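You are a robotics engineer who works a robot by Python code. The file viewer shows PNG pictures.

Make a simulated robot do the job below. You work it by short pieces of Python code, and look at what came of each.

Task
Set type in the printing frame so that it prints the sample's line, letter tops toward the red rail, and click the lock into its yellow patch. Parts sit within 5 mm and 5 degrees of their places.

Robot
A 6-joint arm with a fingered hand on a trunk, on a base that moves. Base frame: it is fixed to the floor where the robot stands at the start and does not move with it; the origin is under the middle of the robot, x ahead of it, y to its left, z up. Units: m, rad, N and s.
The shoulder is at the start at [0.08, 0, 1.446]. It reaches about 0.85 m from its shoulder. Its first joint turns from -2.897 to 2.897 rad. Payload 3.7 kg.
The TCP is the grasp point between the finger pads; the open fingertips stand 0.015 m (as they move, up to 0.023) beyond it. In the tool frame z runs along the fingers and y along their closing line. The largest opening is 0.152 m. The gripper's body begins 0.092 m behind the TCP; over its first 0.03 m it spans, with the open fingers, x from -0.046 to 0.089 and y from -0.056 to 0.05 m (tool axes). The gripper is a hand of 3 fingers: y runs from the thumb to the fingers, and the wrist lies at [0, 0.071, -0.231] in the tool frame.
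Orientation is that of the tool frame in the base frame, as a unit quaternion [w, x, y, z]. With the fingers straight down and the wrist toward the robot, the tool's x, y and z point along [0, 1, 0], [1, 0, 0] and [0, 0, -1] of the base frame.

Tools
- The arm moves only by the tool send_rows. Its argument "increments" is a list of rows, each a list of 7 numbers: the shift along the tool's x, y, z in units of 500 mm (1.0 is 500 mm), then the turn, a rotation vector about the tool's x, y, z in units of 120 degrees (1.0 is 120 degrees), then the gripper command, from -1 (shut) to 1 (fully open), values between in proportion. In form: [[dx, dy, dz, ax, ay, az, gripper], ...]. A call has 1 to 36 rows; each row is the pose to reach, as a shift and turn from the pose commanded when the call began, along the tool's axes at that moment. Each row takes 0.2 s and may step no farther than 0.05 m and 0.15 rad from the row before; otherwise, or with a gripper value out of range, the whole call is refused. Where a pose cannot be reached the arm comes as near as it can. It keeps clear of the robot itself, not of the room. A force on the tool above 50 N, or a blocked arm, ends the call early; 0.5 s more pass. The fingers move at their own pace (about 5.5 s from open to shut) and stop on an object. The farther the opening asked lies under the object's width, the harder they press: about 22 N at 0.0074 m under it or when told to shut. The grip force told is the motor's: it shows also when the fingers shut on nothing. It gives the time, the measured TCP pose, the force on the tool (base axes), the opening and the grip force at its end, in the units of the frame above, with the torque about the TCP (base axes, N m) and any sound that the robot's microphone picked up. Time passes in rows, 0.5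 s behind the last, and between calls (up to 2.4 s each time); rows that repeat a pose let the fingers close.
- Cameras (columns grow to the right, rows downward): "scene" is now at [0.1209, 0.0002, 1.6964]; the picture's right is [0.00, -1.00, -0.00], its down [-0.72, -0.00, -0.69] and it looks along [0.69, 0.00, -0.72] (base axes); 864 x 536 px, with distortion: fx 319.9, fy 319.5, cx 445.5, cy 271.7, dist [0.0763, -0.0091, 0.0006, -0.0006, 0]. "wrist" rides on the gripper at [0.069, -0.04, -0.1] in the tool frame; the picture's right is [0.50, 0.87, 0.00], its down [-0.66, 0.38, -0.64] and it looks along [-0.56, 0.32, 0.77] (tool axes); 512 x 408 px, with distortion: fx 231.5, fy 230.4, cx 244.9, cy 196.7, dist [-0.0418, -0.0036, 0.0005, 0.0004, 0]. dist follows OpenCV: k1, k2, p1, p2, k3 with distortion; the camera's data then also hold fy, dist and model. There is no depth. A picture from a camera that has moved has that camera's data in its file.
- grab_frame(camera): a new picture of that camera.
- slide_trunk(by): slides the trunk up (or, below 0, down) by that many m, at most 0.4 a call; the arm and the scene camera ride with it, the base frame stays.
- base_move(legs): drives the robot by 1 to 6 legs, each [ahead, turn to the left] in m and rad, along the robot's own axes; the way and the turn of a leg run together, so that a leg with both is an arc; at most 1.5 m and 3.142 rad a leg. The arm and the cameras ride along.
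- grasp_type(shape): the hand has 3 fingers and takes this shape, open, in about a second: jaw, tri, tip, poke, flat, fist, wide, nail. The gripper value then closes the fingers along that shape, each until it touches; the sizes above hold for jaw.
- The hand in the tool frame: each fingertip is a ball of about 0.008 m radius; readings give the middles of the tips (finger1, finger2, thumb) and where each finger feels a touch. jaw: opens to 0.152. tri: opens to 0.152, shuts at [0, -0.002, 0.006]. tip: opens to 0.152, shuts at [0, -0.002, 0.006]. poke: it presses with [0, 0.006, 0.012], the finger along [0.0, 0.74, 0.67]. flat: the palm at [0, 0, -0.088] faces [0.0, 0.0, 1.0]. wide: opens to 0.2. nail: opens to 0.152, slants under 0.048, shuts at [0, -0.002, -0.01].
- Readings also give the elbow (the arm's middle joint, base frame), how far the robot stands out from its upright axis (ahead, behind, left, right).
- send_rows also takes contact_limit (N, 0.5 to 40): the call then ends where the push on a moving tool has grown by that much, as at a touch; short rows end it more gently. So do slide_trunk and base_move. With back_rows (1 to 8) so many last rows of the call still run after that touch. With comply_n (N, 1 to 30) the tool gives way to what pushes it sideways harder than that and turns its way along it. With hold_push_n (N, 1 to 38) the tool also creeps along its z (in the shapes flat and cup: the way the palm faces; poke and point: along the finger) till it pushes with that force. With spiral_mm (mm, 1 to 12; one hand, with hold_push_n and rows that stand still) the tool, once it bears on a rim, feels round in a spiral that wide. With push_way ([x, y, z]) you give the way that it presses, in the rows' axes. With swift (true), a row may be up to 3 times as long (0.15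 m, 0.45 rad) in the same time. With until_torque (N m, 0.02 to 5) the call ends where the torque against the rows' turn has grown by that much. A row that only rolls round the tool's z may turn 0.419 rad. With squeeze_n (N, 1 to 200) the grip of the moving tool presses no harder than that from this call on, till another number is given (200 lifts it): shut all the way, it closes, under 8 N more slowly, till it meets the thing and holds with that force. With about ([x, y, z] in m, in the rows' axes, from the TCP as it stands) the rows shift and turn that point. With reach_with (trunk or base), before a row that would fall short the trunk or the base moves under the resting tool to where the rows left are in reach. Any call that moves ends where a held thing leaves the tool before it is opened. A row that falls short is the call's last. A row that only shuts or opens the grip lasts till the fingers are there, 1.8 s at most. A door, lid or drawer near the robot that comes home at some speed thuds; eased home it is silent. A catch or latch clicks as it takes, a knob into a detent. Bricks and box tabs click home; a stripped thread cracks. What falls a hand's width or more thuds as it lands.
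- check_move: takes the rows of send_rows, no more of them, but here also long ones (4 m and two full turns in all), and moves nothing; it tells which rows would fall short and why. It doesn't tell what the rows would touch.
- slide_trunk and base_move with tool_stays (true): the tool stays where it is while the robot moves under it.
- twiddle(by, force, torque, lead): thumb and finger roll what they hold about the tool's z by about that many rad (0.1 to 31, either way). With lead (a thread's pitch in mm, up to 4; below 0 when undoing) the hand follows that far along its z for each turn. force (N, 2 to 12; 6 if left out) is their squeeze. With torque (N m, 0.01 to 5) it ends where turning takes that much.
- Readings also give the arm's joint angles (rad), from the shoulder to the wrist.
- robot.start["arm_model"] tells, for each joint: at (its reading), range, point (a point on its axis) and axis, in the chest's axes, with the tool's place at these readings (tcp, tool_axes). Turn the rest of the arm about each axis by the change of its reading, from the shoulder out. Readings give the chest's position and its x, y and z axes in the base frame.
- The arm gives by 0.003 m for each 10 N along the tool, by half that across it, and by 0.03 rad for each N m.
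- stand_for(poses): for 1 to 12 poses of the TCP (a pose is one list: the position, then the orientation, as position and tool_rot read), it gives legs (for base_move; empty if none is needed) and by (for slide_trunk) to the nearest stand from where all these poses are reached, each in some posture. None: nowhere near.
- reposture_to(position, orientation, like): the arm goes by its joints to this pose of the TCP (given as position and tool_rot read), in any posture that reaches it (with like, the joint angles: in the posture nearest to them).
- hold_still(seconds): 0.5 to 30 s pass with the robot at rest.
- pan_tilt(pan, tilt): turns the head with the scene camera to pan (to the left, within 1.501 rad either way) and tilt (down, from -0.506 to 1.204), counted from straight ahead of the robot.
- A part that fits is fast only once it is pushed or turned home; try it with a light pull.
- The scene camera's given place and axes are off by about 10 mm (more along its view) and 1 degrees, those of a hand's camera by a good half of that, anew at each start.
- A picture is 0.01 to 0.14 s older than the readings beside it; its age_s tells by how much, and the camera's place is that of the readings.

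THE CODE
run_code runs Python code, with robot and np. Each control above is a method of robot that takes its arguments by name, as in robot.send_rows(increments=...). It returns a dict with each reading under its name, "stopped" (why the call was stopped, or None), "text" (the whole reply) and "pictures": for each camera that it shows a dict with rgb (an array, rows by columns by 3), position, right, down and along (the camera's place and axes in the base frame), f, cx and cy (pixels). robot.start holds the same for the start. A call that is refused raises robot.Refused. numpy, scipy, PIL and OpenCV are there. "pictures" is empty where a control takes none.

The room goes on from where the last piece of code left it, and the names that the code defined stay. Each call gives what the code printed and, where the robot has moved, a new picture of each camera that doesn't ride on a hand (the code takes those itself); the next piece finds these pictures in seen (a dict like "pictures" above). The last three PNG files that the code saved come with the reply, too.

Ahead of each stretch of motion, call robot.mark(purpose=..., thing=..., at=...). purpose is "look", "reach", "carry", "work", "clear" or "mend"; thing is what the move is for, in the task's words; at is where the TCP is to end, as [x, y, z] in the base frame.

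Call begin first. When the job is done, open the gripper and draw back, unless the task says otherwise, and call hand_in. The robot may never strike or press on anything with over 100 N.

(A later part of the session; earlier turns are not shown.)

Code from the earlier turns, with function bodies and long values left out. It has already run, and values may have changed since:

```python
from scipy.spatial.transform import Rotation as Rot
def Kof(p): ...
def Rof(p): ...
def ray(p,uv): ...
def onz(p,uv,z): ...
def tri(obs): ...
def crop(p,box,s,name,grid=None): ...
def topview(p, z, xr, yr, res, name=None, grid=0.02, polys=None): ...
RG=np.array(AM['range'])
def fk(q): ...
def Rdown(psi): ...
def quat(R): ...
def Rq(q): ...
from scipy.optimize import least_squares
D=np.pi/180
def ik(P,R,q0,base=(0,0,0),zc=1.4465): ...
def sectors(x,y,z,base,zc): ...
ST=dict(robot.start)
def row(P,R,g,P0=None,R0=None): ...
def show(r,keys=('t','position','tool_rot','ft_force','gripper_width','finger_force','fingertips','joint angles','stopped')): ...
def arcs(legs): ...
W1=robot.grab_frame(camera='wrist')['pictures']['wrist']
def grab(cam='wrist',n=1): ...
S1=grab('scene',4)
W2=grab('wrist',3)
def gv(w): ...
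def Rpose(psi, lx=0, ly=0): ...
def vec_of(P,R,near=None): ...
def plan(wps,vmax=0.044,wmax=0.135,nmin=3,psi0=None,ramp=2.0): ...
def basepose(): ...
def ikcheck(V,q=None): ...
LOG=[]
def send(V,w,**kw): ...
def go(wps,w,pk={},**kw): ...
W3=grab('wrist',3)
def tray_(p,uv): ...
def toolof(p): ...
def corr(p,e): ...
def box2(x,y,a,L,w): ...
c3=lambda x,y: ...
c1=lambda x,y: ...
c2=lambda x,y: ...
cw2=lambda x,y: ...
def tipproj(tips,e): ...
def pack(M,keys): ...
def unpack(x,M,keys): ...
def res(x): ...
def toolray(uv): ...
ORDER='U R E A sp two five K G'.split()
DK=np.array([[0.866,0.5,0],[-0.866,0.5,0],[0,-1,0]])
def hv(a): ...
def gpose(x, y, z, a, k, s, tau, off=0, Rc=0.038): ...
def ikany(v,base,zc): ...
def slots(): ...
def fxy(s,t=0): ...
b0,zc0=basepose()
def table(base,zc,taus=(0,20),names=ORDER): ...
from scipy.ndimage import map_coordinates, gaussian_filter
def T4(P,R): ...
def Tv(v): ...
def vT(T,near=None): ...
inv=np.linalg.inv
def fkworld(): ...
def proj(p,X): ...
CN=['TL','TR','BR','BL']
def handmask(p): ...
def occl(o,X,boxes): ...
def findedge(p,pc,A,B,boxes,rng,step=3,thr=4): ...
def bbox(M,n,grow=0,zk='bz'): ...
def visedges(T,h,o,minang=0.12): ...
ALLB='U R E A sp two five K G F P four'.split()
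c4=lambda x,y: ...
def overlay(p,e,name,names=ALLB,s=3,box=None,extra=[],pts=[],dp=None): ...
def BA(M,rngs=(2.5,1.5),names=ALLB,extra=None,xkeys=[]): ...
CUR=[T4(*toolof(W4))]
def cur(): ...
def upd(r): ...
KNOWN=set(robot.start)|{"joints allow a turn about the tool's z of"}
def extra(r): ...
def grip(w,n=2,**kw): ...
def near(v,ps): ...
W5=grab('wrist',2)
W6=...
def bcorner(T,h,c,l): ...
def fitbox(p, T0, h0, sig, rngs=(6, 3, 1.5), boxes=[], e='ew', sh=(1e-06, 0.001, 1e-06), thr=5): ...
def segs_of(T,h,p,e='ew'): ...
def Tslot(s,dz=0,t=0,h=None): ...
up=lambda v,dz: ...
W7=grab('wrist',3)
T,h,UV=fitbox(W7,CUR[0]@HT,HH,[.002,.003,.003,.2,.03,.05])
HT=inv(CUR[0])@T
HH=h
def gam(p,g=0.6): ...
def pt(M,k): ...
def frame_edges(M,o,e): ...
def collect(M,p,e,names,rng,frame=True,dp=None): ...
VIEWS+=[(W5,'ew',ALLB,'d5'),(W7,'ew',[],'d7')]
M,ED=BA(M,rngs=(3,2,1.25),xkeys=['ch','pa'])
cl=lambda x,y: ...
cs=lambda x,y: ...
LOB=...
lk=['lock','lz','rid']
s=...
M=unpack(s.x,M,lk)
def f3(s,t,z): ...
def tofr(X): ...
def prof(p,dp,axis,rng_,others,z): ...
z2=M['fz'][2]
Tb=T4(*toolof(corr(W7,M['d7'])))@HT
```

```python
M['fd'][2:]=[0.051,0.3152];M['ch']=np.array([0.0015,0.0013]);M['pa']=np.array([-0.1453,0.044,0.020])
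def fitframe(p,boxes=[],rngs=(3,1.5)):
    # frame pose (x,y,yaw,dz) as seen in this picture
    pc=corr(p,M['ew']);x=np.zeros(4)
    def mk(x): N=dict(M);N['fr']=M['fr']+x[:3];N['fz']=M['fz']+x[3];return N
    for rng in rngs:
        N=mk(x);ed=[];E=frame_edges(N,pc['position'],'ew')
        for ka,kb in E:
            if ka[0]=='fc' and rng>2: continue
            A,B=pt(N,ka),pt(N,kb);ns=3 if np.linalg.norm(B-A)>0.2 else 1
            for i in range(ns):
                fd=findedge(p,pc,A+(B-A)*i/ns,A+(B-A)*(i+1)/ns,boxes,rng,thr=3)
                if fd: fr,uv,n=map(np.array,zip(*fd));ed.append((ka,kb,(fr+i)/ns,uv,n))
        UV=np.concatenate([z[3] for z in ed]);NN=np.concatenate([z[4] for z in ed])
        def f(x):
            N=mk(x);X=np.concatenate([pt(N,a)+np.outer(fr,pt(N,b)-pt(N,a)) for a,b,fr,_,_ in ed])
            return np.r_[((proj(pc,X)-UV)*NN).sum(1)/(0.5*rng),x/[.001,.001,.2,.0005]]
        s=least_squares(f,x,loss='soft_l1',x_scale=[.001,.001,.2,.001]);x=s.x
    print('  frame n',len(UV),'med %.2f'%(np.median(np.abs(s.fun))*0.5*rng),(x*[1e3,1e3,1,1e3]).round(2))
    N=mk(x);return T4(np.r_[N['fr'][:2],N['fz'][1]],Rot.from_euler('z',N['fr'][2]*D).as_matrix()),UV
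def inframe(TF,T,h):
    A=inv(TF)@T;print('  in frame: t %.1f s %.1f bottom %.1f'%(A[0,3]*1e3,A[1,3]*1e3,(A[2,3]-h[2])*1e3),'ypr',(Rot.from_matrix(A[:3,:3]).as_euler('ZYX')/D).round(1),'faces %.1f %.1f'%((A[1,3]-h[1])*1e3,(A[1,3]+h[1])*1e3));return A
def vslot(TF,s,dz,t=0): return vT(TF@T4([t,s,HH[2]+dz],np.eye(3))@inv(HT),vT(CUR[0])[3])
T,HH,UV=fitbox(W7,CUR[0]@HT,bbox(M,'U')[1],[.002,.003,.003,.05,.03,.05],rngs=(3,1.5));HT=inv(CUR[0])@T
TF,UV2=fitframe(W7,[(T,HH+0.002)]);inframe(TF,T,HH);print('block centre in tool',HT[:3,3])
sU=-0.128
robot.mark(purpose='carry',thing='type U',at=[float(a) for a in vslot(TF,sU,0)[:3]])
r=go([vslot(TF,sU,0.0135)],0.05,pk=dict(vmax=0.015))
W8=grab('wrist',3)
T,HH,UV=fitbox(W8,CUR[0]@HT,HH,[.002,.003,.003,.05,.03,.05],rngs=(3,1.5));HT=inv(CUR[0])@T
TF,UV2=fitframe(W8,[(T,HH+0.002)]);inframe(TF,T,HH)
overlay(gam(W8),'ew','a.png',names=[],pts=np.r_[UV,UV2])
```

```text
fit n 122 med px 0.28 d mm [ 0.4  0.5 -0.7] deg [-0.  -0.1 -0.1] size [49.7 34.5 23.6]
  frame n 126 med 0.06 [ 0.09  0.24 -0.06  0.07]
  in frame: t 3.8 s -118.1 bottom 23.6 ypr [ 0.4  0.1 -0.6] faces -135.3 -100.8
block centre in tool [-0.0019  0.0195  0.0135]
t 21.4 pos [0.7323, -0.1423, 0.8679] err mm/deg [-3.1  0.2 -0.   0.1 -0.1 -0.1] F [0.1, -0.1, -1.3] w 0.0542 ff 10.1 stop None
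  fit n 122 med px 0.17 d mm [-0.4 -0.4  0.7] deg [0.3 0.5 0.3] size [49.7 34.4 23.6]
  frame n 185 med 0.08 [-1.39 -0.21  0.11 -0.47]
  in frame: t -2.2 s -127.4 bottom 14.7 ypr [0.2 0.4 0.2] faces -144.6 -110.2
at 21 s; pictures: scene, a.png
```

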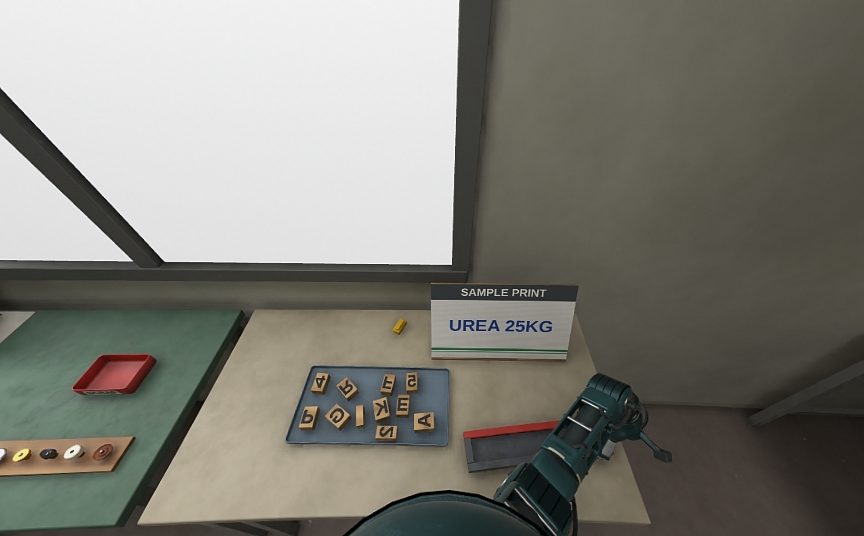

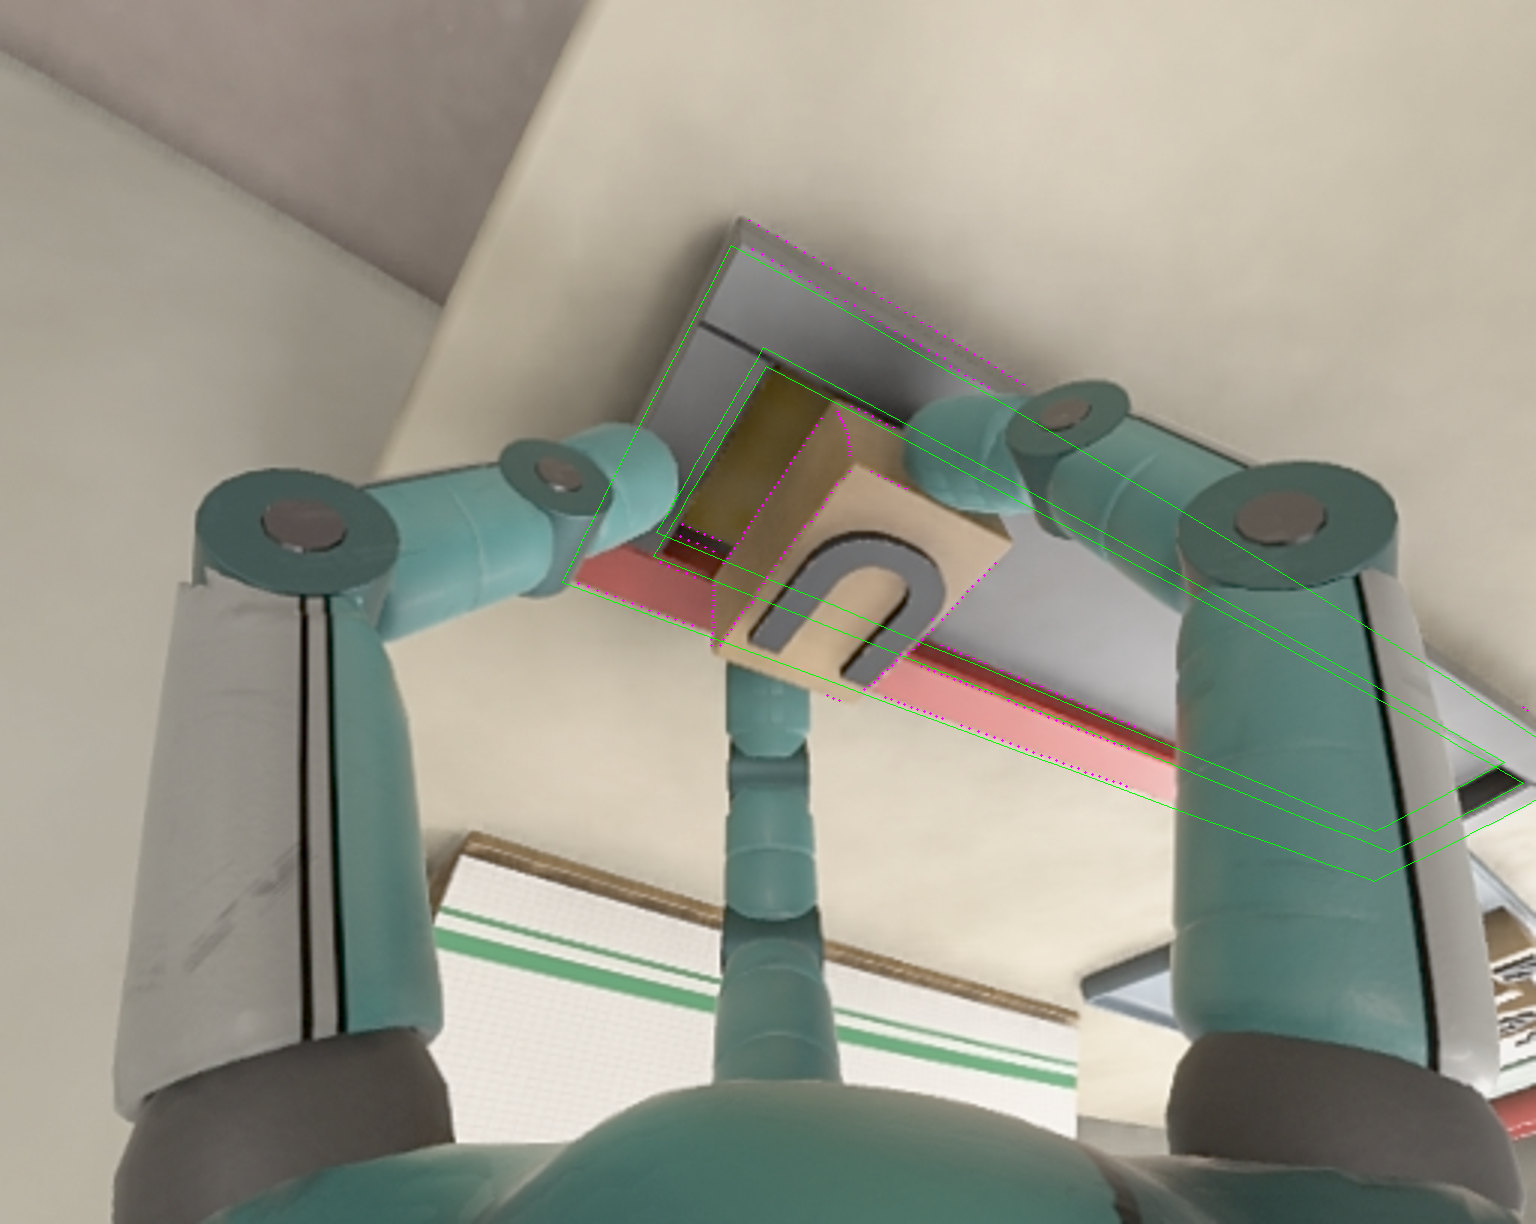

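```python
def look(n=2):
    p=grab('wrist',n);CUR[0]=T4(*toolof(p));return p
print(vT(CUR[0]),vT(T4(*fkworld())),ST['position'])
W9=look(3);print(vT(CUR[0]))
T,HH,UV=fitbox(W9,CUR[0]@HT,HH,[.002,.003,.003,.05,.03,.05],rngs=(3,1.5));HT=inv(CUR[0])@T
TF,UV2=fitframe(W9,[(T,HH+0.002)]);inframe(TF,T,HH);print(HT[:3,3])
print(LOG[-2]);print(LOG[-1])
```

```text
[  0.7337  -0.1414   0.8673 103.4207   1.8958   0.1769] [  0.7327  -0.143    0.8676 103.3      1.8276   0.3239] [0.7323, -0.1423, 0.8679]
[  0.7337  -0.1414   0.8673 103.4207   1.8958   0.1769]
  fit n 122 med px 0.16 d mm [-0. -0.  0.] deg [-0.  0.  0.] size [49.7 34.4 23.6]
  frame n 185 med 0.08 [-1.4  -0.21  0.11 -0.46]
  in frame: t -2.3 s -127.4 bottom 14.7 ypr [0.2 0.4 0.2] faces -144.6 -110.2
[-0.0014  0.0192  0.0127]
t: 20.5
position: [0.736, -0.1311, 0.8775]
tool_rot: [-0.001, -0.12, 0.993, 0.011]
ft_force: [0.8, -0.4, -0.5]
torque: [0.01, -0.04, -0.01]
gripper_width: 0.0542
finger_force: 9.7
shape: jaw
fingertips: [[0.0312, 0.0178, 0.0053], [-0.0299, 0.0184, 0.0058], [-0.0006, -0.028, 0.0031]]
touch: [[0.0249, 0.0182, 0.0063], [-0.0256, 0.0176, 0.0055], -]
joint angles: [0.764, 0.37, 0.0, 1.218, -0.454, -1.072, -2.361]
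elbow: [0.5126, 0.0933, 1.1405]
joints allow a turn about the tool's z of: [1.222, -0.349]
trunk travel left (down, up): [-0.806, 0.034]
robot x, y, heading: [0.3098, 0.182, 0.096]
stands out: [0.457, 0.268, 0.304, 0.43]
chest position: [0.3106, 0.1817, 1.4456]
chest axes: [[0.995, 0.0994, 0.0001], [-0.0994, 0.995, -0.0001], [-0.0001, 0.0001, 1.0]]
head pan, tilt: [0.005, 0.806]
t: 21.4
position: [0.7323, -0.1423, 0.8679]
tool_rot: [0.0, -0.116, 0.993, 0.016]
ft_force: [0.1, -0.1, -1.3]
torque: [0.01, 0.0, -0.04]
gripper_width: 0.0542
finger_force: 10.1
shape: jaw
fingertips: [[0.0312, 0.0178, 0.0053], [-0.0299, 0.0184, 0.0058], [-0.0006, -0.028, 0.0031]]
touch: [[0.0253, 0.0177, 0.0063], [-0.0261, 0.0175, 0.0058], -]
joint angles: [0.791, 0.398, 0.0, 1.138, -0.45, -1.023, -2.358]
elbow: [0.5171, 0.08, 1.1427]
joints allow a turn about the tool's z of: [1.047, -0.349]
trunk travel left (down, up): [-0.806, 0.034]
robot x, y, heading: [0.3098, 0.182, 0.096]
stands out: [0.453, 0.268, 0.304, 0.441]
chest position: [0.3109, 0.181, 1.4456]
chest axes: [[0.9951, 0.0994, -0.0001], [-0.0994, 0.995, 0.0004], [0.0002, -0.0004, 1.0]]
head pan, tilt: [0.005, 0.806]
at 21 s; pictures: none, as the robot has not moved
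```

```python
r=send(np.array([vslot(TF,sU,dz) for dz in (0.0125,0.009,0.005,0.002,0.0)]),0.05,contact_limit=4);extra(r)
def measure(name='a.png',boxes=[]):
    global HH,HT,TF,WL
    WL=look(2)
    T,HH,UV=fitbox(WL,CUR[0]@HT,HH,[.002,.003,.003,.1,.03,.05],rngs=(5,3,1.5),boxes=boxes);HT=inv(CUR[0])@T
    TF,UV2=fitframe(WL,[(T,HH+0.002)]+boxes);A=inframe(TF,T,HH)
    if name: overlay(gam(WL,0.7),'ew',name,names=[],pts=np.r_[UV,UV2],s=2)
    return A
A=measure()
```

```text
t 22.9 pos [0.7354, -0.1428, 0.8596] err mm/deg [-0.   0.8  6.9  0.1  0.1  0. ] F [-0.8, -0.2, -1.0] w 0.054 ff 9.9 stop stopped in row 5: the force on the tool changed by as much as was asked; the commanded pose now lies on the row's line, as far along as the tool got
  tips [[0.0312, 0.0178, 0.0053], [-0.0299, 0.0184, 0.0058], [-0.0006, -0.028, 0.0031]] {'touch': [[0.0253, 0.0183, 0.0057], [-0.0255, 0.0182, 0.0061], None], 'stopped in row 5': "the force on the tool changed by as much as was asked; the commanded pose now lies on the row's line, as far along as the tool got"}
  fit n 112 med px 0.15 d mm [ 0.3  0.3 -0.3] deg [-0.  -0.7 -0.3] size [49.7 34.7 23.6]
  frame n 184 med 0.07 [-1.02 -0.18  0.01 -0.11]
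  in frame: t 0.3 s -126.8 bottom 6.3 ypr [-0.2 -0.7  0.1] faces -144.2 -109.5
at 23 s; pictures: scene, a.png
```

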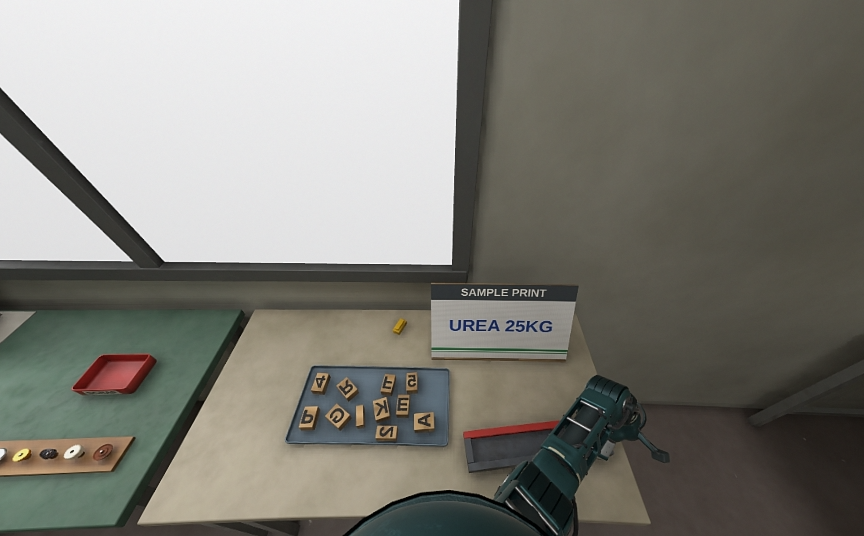

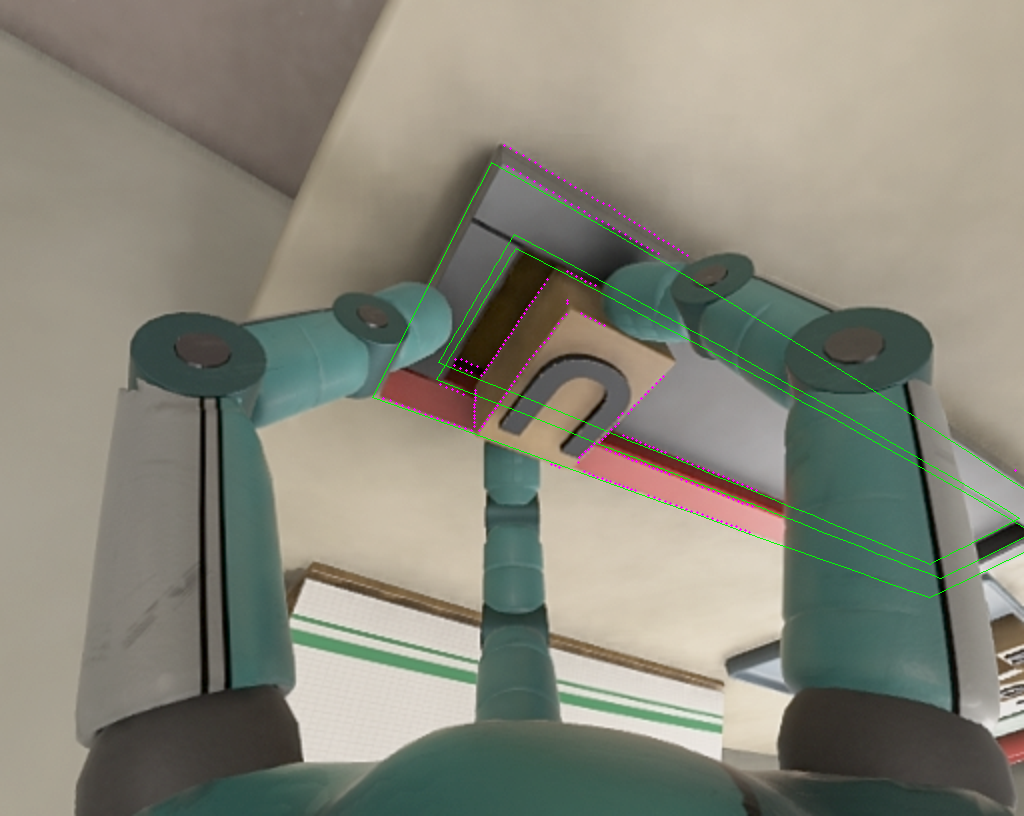

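```python
v0=vT(CUR[0],103)
r=send(np.array([up(v0,-dz) for dz in (0.003,0.005,0.0063)]),0.05,contact_limit=6);extra(r)
A=measure()
if A[2,3]-HH[2]<0.003:
    robot.mark(purpose='clear',thing='type U',at=[float(a) for a in up(vT(CUR[0]),0.04)[:3]])
    r=grip(0.068,n=1)
    WL=look();T,h,UV=fitbox(WL,CUR[0]@HT,HH,[.002,.003,.003,.1,.03,.05],rngs=(5,3,1.5));A=inframe(TF,T,h)
    overlay(gam(WL,0.7),'ew','b.png',names=[],pts=UV,s=2)
```

```text
t 24.2 pos [0.7346, -0.1427, 0.8579] err mm/deg [ 0.7  0.6  4.1  0.1 -0.   0. ] F [0.9, 0.9, 0.3] w 0.054 ff 9.9 stop stopped in row 3: the force on the tool changed by as much as was asked; the commanded pose now lies on the row's line, as far along as the tool got
  tips [[0.031, 0.0182, 0.0055], [-0.0299, 0.0184, 0.0058], [-0.0006, -0.028, 0.0031]] {'touch': [[0.026, 0.0174, 0.0059], [-0.0251, 0.0185, 0.0048], None], 'stopped in row 3': "the force on the tool changed by as much as was asked; the commanded pose now lies on the row's line, as far along as the tool got"}
  fit n 112 med px 0.20 d mm [-0.4 -0.3  0.5] deg [0.1 0.6 0.1] size [49.7 34.4 23.6]
  frame n 185 med 0.07 [-0.17 -0.04  0.06 -0.71]
  in frame: t -0.2 s -126.7 bottom 5.2 ypr [-0.1 -0.   0.1] faces -143.9 -109.5
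at 24 s; pictures: scene, a.png
```

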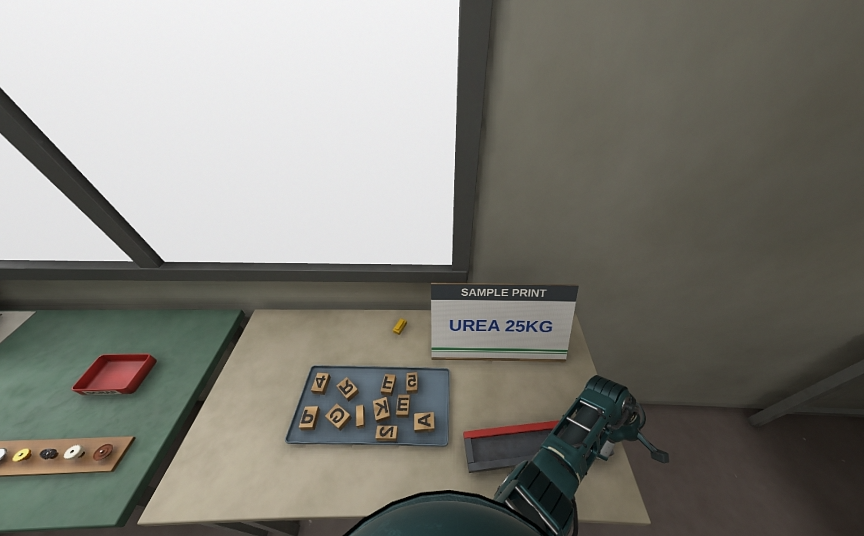

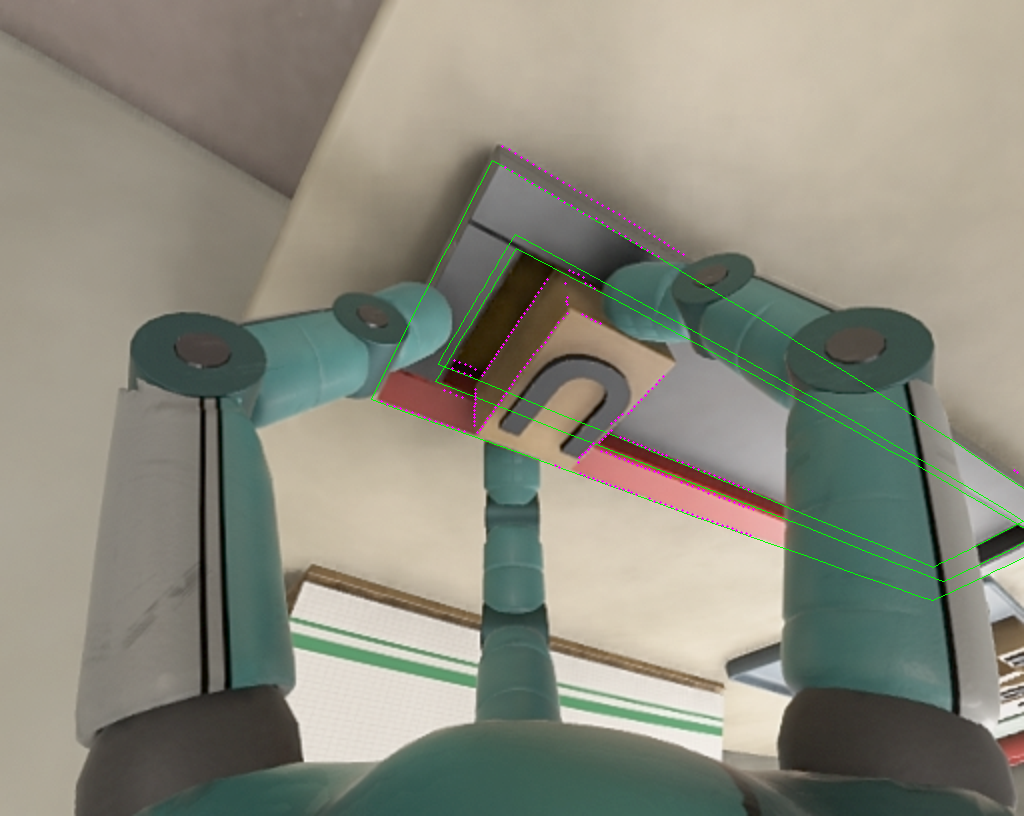

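```python
robot.mark(purpose='clear',thing='type U',at=[float(a) for a in up(vT(CUR[0]),0.04)[:3]])
r=grip(0.068,n=1)
WL=look();T,h,UV=fitbox(WL,T4([0,0,-0.003],np.eye(3))@CUR[0]@HT,HH,[.002,.003,.003,.1,.03,.05],rngs=(6,3,1.5));A=inframe(TF,T,h)
overlay(gam(WL,0.7),'ew','b.png',names=[],pts=UV,s=3)
S4=grab('scene',4)
TRAY=[n for n in ALLB if n!='U']
def refit_tray(p,e,names,rngs):
    # common shift and turn of all sorts on the tray
    x=np.array([0.0,0.005,0.]) if e=='es' else np.zeros(3);c0=np.array([0.74,0.42])
    def mk(x):
        N=dict(M);R2=Rot.from_euler('z',x[2]*D).as_matrix()[:2,:2]
        for n in names: N[n]=np.r_[c0+R2@(M[n][:2]-c0)+x[:2],M[n][2]+x[2],M[n][3]]
        return N
    for rng in rngs:
        ed=collect(mk(x),p,e,names,rng,False);pc=corr(p,M[e])
        def f(x):
            N=mk(x);X=np.concatenate([pt(N,a)+np.outer(fr,pt(N,b)-pt(N,a)) for a,b,fr,_,_ in ed])
            return ((proj(pc,X)-np.concatenate([z[3] for z in ed]))*np.concatenate([z[4] for z in ed])).sum(1)/0.5
        s=least_squares(f,x,loss='soft_l1',x_scale=[.001,.001,.3]);x=s.x
    print('tray',x,np.median(np.abs(s.fun)));return mk(x)
MOLD=dict(M);M=refit_tray(S4,'es',TRAY,(2,1.25,1.25))
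```

```text
t 25.3 F [0.0, -0.5, 2.9] w 0.0682 ff 0.1 stop None
  tips [[0.0377, 0.0211, 0.0059], [-0.0367, 0.0222, 0.0058], [0.0002, -0.0415, 0.0062]] {'mean force': [0.38, -0.34, 1.76], 'touch': [[0.0388, 0.0168, 0.0167], None, None]}
  fit n 131 med px 0.16 d mm [ 0.8  0.7 -2.5] deg [-0.2 -1.6 -0.5] size [49.7 34.7 23.6]
  in frame: t 1.0 s -125.9 bottom 0.2 ypr [-0.6 -1.6 -0. ] faces -143.3 -108.6
tray [0.0006 0.006  0.2871] 0.2524059852453914
at 25 s; pictures: scene, b.png
```

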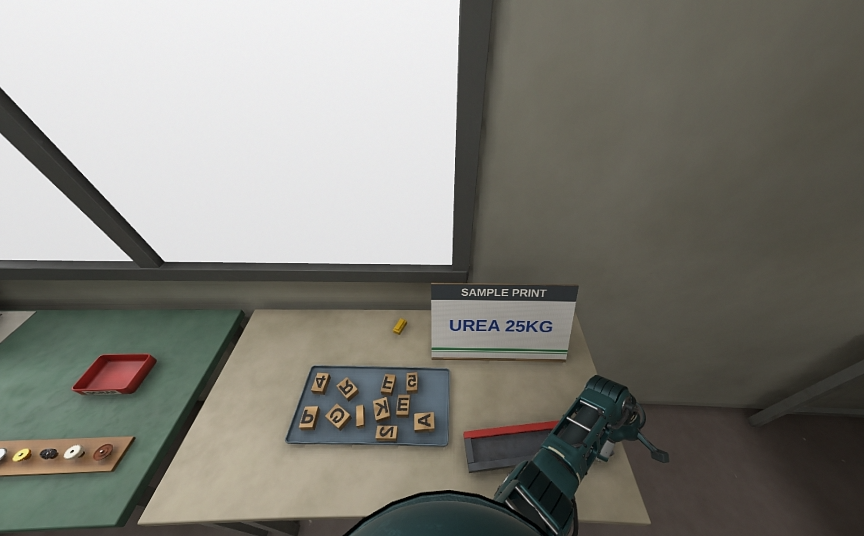

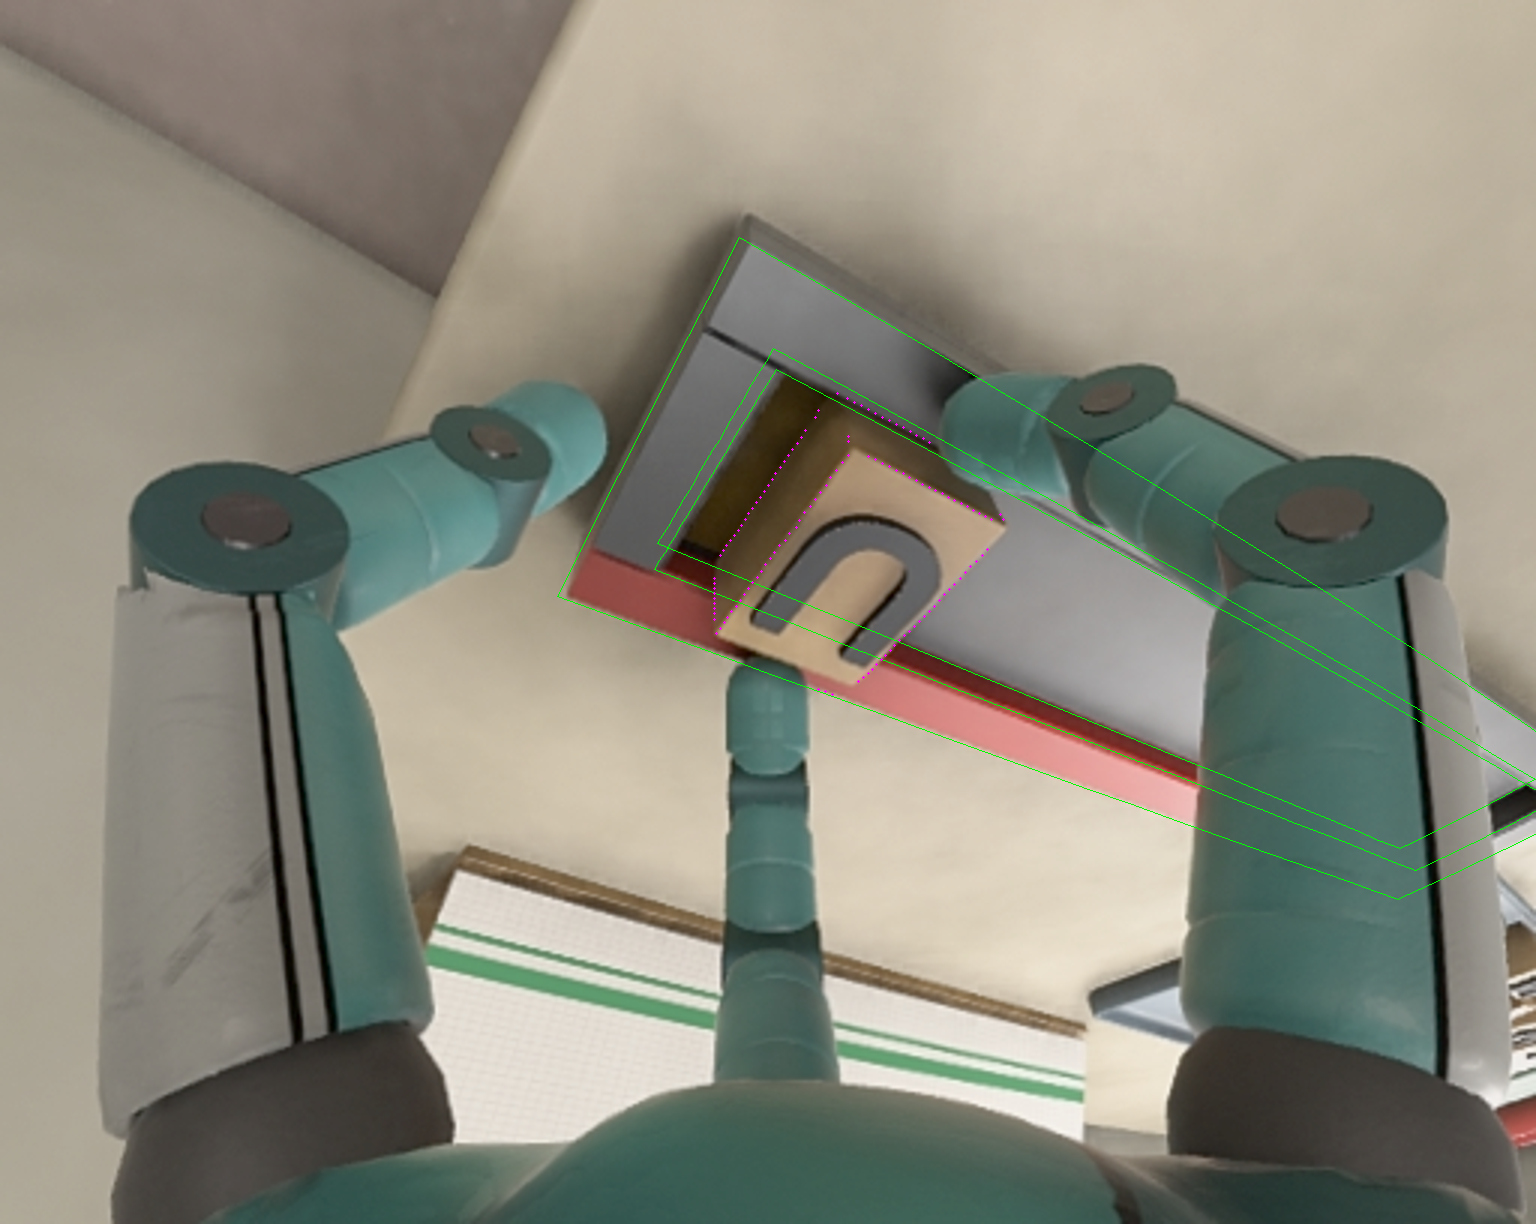

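```python
SET={'U':(-0.1262,0.0347)}
ZG=0.8408;ZR=0.8508
def setboxes(TF=None,grow=0.0015):
    TF=T4(np.r_[M['fr'][:2],M['fz'][1]],Rot.from_euler('z',M['fr'][2]*D).as_matrix()) if TF is None else TF
    return [(TF@T4([0,s,0.0118],np.eye(3)),np.array([0.02485,w/2,0.0118])+grow) for s,w in SET.values()]
pc=corr(S4,M['es']);crop(S4,(275,355,465,455),8,'b.png',10)
def handpts(v,w):
    T=Tv(v);out=[];r=w/2+0.008
    for k in range(3):
        ch=[DK[k]*r+[0,0,0.009],DK[k]*(0.051+0.65*(r-0.042))+[0,0,-0.014],DK[k]*0.062+[0,0,-0.047],DK[k]*0.041+[0,0,-0.086]]
        for a,b,r0,r1 in zip(ch[:-1],ch[1:],(0.008,0.0105,0.013),(0.0105,0.013,0.013)):
            for f in np.linspace(0,1,8): out.append(np.r_[T[:3,:3]@(a+(b-a)*f)+T[:3,3],r0+(r1-r0)*f,k])
    return np.array(out)
def boxdist(X,T,h):
    q=np.abs((X[:,:3]-T[:3,3])@T[:3,:3])-h;return np.linalg.norm(np.maximum(q,0),axis=1)+np.minimum(q.max(1),0)-X[:,3]
def clear(v,w,names):
    X=handpts(v,w);o={n:boxdist(X,*bbox(M,n)).min() for n in names}
    for i,b in enumerate(RIM): o['rim%d'%i]=boxdist(X,*b).min()
    for n,b in zip(SET,setboxes(None,0)): o['set'+n]=boxdist(X,*b).min()
    return {k:round(float(a)*1e3,1) for k,a in o.items() if a<0.008}
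tc=[onz(pc,uv,0.833) for uv in ((314,366),(451,369),(449,446.5),(286,442))];print(tc)
RIM=[(T4((tc[i]+tc[(i+1)%4])/2-[0,0,0.006],Rot.from_euler('z',np.arctan2(*(tc[(i+1)%4]-tc[i])[1::-1])).as_matrix()),np.array([np.linalg.norm(tc[(i+1)%4]-tc[i])/2,0.0015,0.0065])) for i in range(4)]
def transfer(v0,v1,lift=0.03,drop=0.016,zmid=0.905):
    # v1's yaw is chosen on the side that the last joint can turn through
    b,zc=basepose();az=lambda v:np.arctan2(v[1]-b[1]-0.08*np.sin(b[2]),v[0]-b[0]-0.08*np.cos(b[2]))/D
    v0=near(v0,az(v0)-ST['joint angles'][6]/D);v1=near(v1,az(v1)-ikany(v1,b,zc)[0][6]/D)
    a,e=up(v0,lift),up(v1,drop);fs=np.array([.12,.25,.37,.5,.63,.75,.88]);need=[]
    def mid(f,lam):
        m=a+(e-a)*f;m[2]+=max(0,zmid-(a[2]+e[2])/2)*np.sin(np.pi*f)**.6+0.045*np.sin(lam*D);m[4:]+=lam*np.cross(hv(az(m)),[0,0,1])[:2];return m
    for f in fs:
        for lam in range(0,61,2):
            q,er=ikany(mid(f,lam),b,zc)
            if er<1e-3 and q[5]>RG[5,0]+0.07 and q[3]>0.55: break
        need.append(lam)
    need=np.array(need,float);ff=np.r_[0,fs,1];env=np.r_[0,need,0]
    for _ in range(200):
        for i in range(1,8): env[i]=max(env[i],np.interp(ff[i],ff[[i-1,i+1]],env[[i-1,i+1]]))
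    wps=[a+(e-a)*[0.01,0.01,0,0.02,0,0]]+[mid(f,l) for f,l in zip(fs,env[1:-1])]+[e,v1]
    V=plan(wps,psi0=v0[3],vmax=0.046,wmax=0.14)
    V=np.r_[V[:-1],[up(v1,0.006)] if np.linalg.norm(V[-2,:3]-v1[:3])>0.009 else np.zeros((0,6)),V[-1:]]
    er,m,qs=ikcheck(V);print('  rows',len(V),'lean',env.round(),'ik err %.4f'%er,'margins',m.round(2),'max dq',np.abs(np.diff(qs,axis=0)).max().round(2),'yaw %d>%d'%(v0[3],v1[3]))
    assert er<1e-3
    return V
def checkmove(V):
    U=V if len(V)<=36 else V[np.linspace(0,len(V)-1,36).astype(int)]
    t=robot.check_move(increments=[[float(a) for a in row(x[:3],Rpose(*x[3:]),0)] for x in U])['text'].split('\n')[0];print('  ',t);return t.startswith('every')
for tau in (0,8,14):
    vg=gpose(*M['R'][:2],ZG,M['R'][2],0,1,tau);print(tau,clear(vg,0.068,TRAY),ikany(vg,b0,zc0),[ikany(gpose(*fxy(-0.09),ZR+dz,M['fr'][2],0,1,tau),b0,zc0) for dz in (0,0.04)])
V=transfer(vT(CUR[0]),up(gpose(*M['R'][:2],ZG,M['R'][2],0,1,8),0.03));print(V.round(3));checkmove(V)
```

```text
[array([0.828 , 0.6215, 0.833 ]), array([0.8642, 0.2284, 0.833 ]), array([0.6667, 0.2112, 0.833 ]), array([0.6334, 0.6058, 0.833 ])]
0 {'R': 3.5} (array([-0.4417,  0.5502,  0.    ,  0.787 ,  0.6589, -0.9726,  1.957 ]), np.float64(1.2214402833175766e-11)) [(array([ 0.5969,  0.4416,  0.    ,  1.0187, -0.6637, -1.6809, -1.2619]), np.float64(2.0910394052622765e-10)), (array([ 0.5969,  0.4177,  0.    ,  1.2122, -0.6826, -1.8136, -1.3693]), np.float64(5.844865787606219e-11))]
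8 {'R': 3.5} (array([-0.5121,  0.4874,  0.    ,  0.9213,  0.4785, -0.9417,  2.0703]), np.float64(1.7052219750709227e-08)) [(array([ 0.6513,  0.5357,  0.    ,  0.8746, -0.5803, -1.6797, -1.3444]), np.float64(4.189052341368286e-13)), (array([ 0.6513,  0.5011,  0.    ,  1.0908, -0.5992, -1.8307, -1.4471]), np.float64(1.423474924368743e-09))]
14 {'R': 3.5} (array([-0.5678,  0.4558,  0.    ,  0.9793,  0.3399, -0.9113,  2.1492]), np.float64(3.954098779411776e-09)) [(array([ 0.6889,  0.6314,  0.    ,  0.6988, -0.521 , -1.6494, -1.3861]), np.float64(5.1944410624020435e-14)), (array([ 0.6889,  0.5758,  0.    ,  0.9608, -0.5387, -1.8276, -1.4917]), np.float64(2.099133607741498e-09))]
  rows 32 lean [ 0.  9. 19. 28. 36. 30. 20. 10.  0.] ik err 0.0000 margins [2.08 1.11 0.63 2.14 0.07 0.67] max dq 0.18 yaw 103>-97
[[  0.737  -0.139   0.869 102.39    1.869  -0.252]
 [  0.738  -0.129   0.891  97.334   1.628  -0.526]
 [  0.74   -0.104   0.898  90.356  -0.635  -3.218]
 [  0.742  -0.079   0.901  83.652  -3.07   -6.446]
 [  0.744  -0.055   0.905  76.661  -4.768  -9.438]
 [  0.746  -0.032   0.908  69.543  -6.154 -12.265]
 [  0.747  -0.01    0.911  62.414  -7.281 -15.106]
 [  0.749   0.012   0.914  55.32   -7.889 -18.008]
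 [  0.751   0.034   0.917  48.345  -7.913 -21.034]
 [  0.753   0.056   0.92   41.454  -7.85  -24.203]
 [  0.754   0.078   0.923  34.559  -7.741 -27.345]
 [  0.756   0.1     0.925  27.594  -7.561 -30.31 ]
 [  0.758   0.121   0.927  20.952  -6.719 -33.504]
 [  0.759   0.142   0.93   14.466  -5.326 -36.556]
 [  0.761   0.163   0.931   7.761  -3.692 -38.773]
 [  0.763   0.185   0.931   0.681  -2.112 -39.212]
 [  0.765   0.207   0.931  -6.27   -0.299 -38.217]
 [  0.766   0.229   0.93  -13.107   1.496 -36.507]
 [  0.768   0.251   0.929 -20.068   2.842 -34.447]
 [  0.77    0.274   0.927 -27.278   3.398 -32.18 ]
 [  0.772   0.296   0.925 -34.322   3.764 -29.3  ]
 [  0.774   0.318   0.922 -41.297   3.996 -26.181]
 [  0.775   0.34    0.92  -48.395   4.043 -23.241]
 [  0.777   0.363   0.917 -55.639   3.546 -20.433]
 [  0.779   0.386   0.914 -62.941   2.558 -17.67 ]
 [  0.781   0.41    0.911 -70.284   1.347 -15.005]
 [  0.783   0.433   0.908 -77.678   0.004 -12.498]
 [  0.785   0.457   0.906 -85.083  -1.704 -10.123]
 [  0.786   0.48    0.903 -92.482  -3.586  -7.807]
 [  0.788   0.495   0.892 -97.111  -4.827  -6.38 ]
 [  0.788   0.495   0.886 -97.111  -4.827  -6.38 ]
 [  0.788   0.495   0.88  -97.111  -4.827  -6.38 ]]
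   would fall short: row 27, 28, 29, 30, 31, 32 (row 27: joint 5 at its end (1 is at the shoulder); short by 0.018 m and 5.027 rad; another posture of the arm reaches the last pose; with reach_with the robot looks for a place from which the rows are in reach)
at 25 s; pictures: scene, b.png
```

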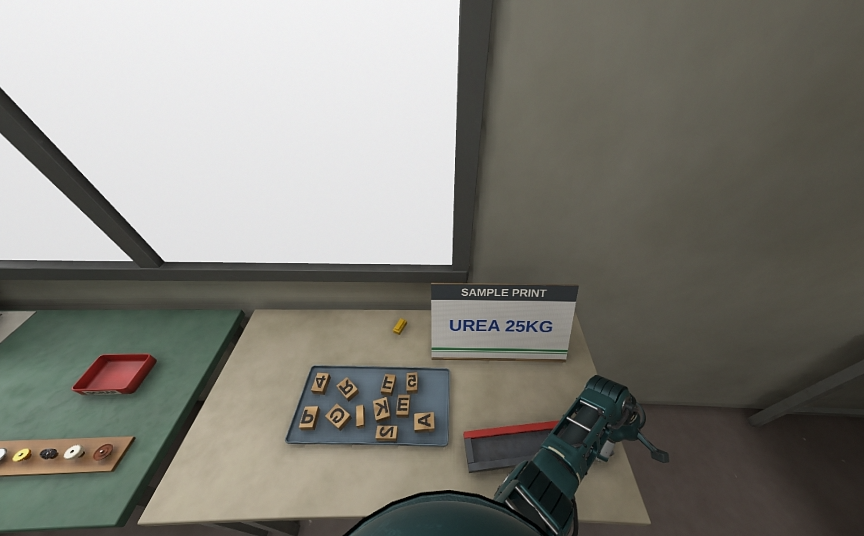

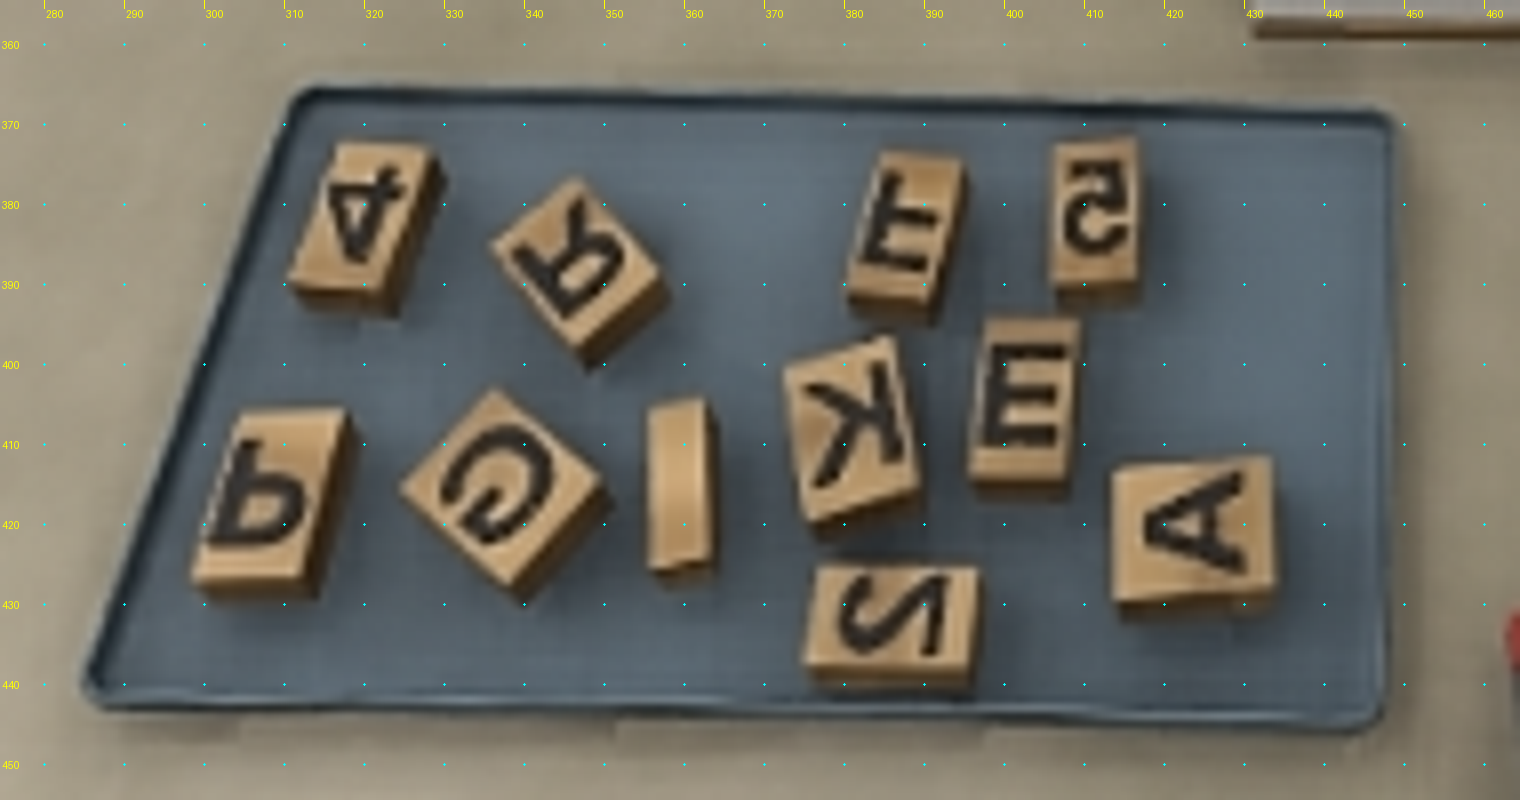

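```python
def mkrows(V,ws,T0):
    rows=[];prev=np.zeros(3)
    for v,g in zip(V,np.broadcast_to(ws,(len(V),))):
        A=inv(T0)@Tv(v);rv=Rot.from_matrix(A[:3,:3]).as_rotvec();n=np.linalg.norm(rv)
        if n>1e-6:
            alt=rv*(1-2*np.pi/n)
            if np.linalg.norm(alt-prev)<np.linalg.norm(rv-prev): rv=alt
        prev=rv;rows.append([float(a) for a in np.r_[A[:3,3]/0.5,rv/(120*D),gv(g)]])
    return rows
def checkmove(V):
    U=V if len(V)<=36 else V[np.linspace(0,len(V)-1,36).astype(int)]
    t=robot.check_move(increments=mkrows(U,0.07,CUR[0]))['text'].split('\n')[0];print('  ',t);return t.startswith('every')
def blend(A,B,f):
    d=inv(A)@B;return A@T4(d[:3,3]*f,Rot.from_rotvec(Rot.from_matrix(d[:3,:3]).as_rotvec()*f).as_matrix())
CMD=[CUR[0].copy()]
def send(V,w,rel=True,**kw):
    ws=np.broadcast_to(w,(len(V),))
    for i in range(0,len(V),36):
        T0=CUR[0] if rel else CMD[0]
        r=upd(robot.send_rows(increments=mkrows(V[i:i+36],ws[i:i+36],T0),**kw)); LOG.append(r['text'])
        if r['stopped']: CMD[0]=CUR[0].copy();break
        CMD[0]=blend(CMD[0]@inv(T0)@Tv(V[i:i+36][-1]),CUR[0],0.35)
    e=vT(CUR[0],V[-1][3])-V[-1]
    print('t',r['t'],'pos',r['position'],'err mm/deg',(e*[1e3,1e3,1e3,1,1,1]).round(1),'F',r['ft_force'],'w',r['gripper_width'],'ff',r['finger_force'],'stop',r['stopped'],{k:v for k,v in r.items() if k not in KNOWN and not k.startswith('stopped')})
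    return r
import inspect
_tr=transfer
def transfer(v0,v1,lift=0.03,**k):
    V=_tr(v0,v1,lift,**k);v0=near(v0,V[0][3])
    for i in range(2):
        if V[i][2]<v0[2]+0.02: V[i]=np.r_[v0[:2],V[i][2],v0[3:]]
    return V
def mark(pu,th,v): robot.mark(purpose=pu,thing=th,at=[round(float(a),4) for a in v[:3]])
NAME=dict(U='type U',R='type R',E='type E',A='type A',sp='space (blank type)',two='type 2',five='type 5',K='type K',G='type G')
def locate(n,name='a.png'):
    global WL,TB,HB
    WL=look(2);bx=[bbox(M,m,0.0015) for m in TRAY if m!=n]
    TB,HB,UV=fitbox(WL,*bbox(M,n),[.003,.003,.0005,.002,.002,.05],rngs=(5,3,1.5),boxes=bx)
    M[n]=np.r_[TB[:2,3],near([0,0,0,np.arctan2(TB[1,0],TB[0,0])/D],M[n][2])[3],HB[1]*2];print('  ',n,M[n],'top',TB[2,3]+HB[2])
    overlay(WL,'ew',name,names=TRAY,pts=UV,s=2)
GR=dict(R=(0,1,6,0))
def vgrip(n,z=None):
    k,s,tau,off=GR[n][:4];return near(gpose(*M[n][:2],ZG if z is None else z,M[n][2],k,s,tau,off),vT(CUR[0])[3])
def reach(n,w=0.068):
    vg=vgrip(n);print('  clearance',clear(vg,w,TRAY),clear(vg,0.055,TRAY))
    V=transfer(vT(CMD[0]),up(vg,0.028))
    assert checkmove(V)
    mark('reach',NAME[n],vg);r=send(V,w,rel=False);locate(n);return r
r=reach('R')
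```

```text
clearance {'R': 3.5} {'R': -2.1}
  rows 32 lean [ 0.  9. 19. 28. 36. 30. 20. 10.  0.] ik err 0.0000 margins [2.08 1.12 0.64 2.14 0.06 0.67] max dq 0.18 yaw 103>-97
   every row is in reach
t 32.2 pos [0.7889, 0.4922, 0.8761] err mm/deg [ 1.2 -2.2 -3.  -0.4 -0.2  0. ] F [-0.6, 0.2, 0.4] w 0.0675 ff 0.1 stop None {}
  fit n 90 med px 0.13 d mm [-0.5 -0.8 -0.5] deg [0.  0.  0.1] size [49.7 32.9 23.6]
   R [  0.7731   0.5063 232.9575   0.0329] top 0.8438691338092902
at 32 s; pictures: scene, a.png
```

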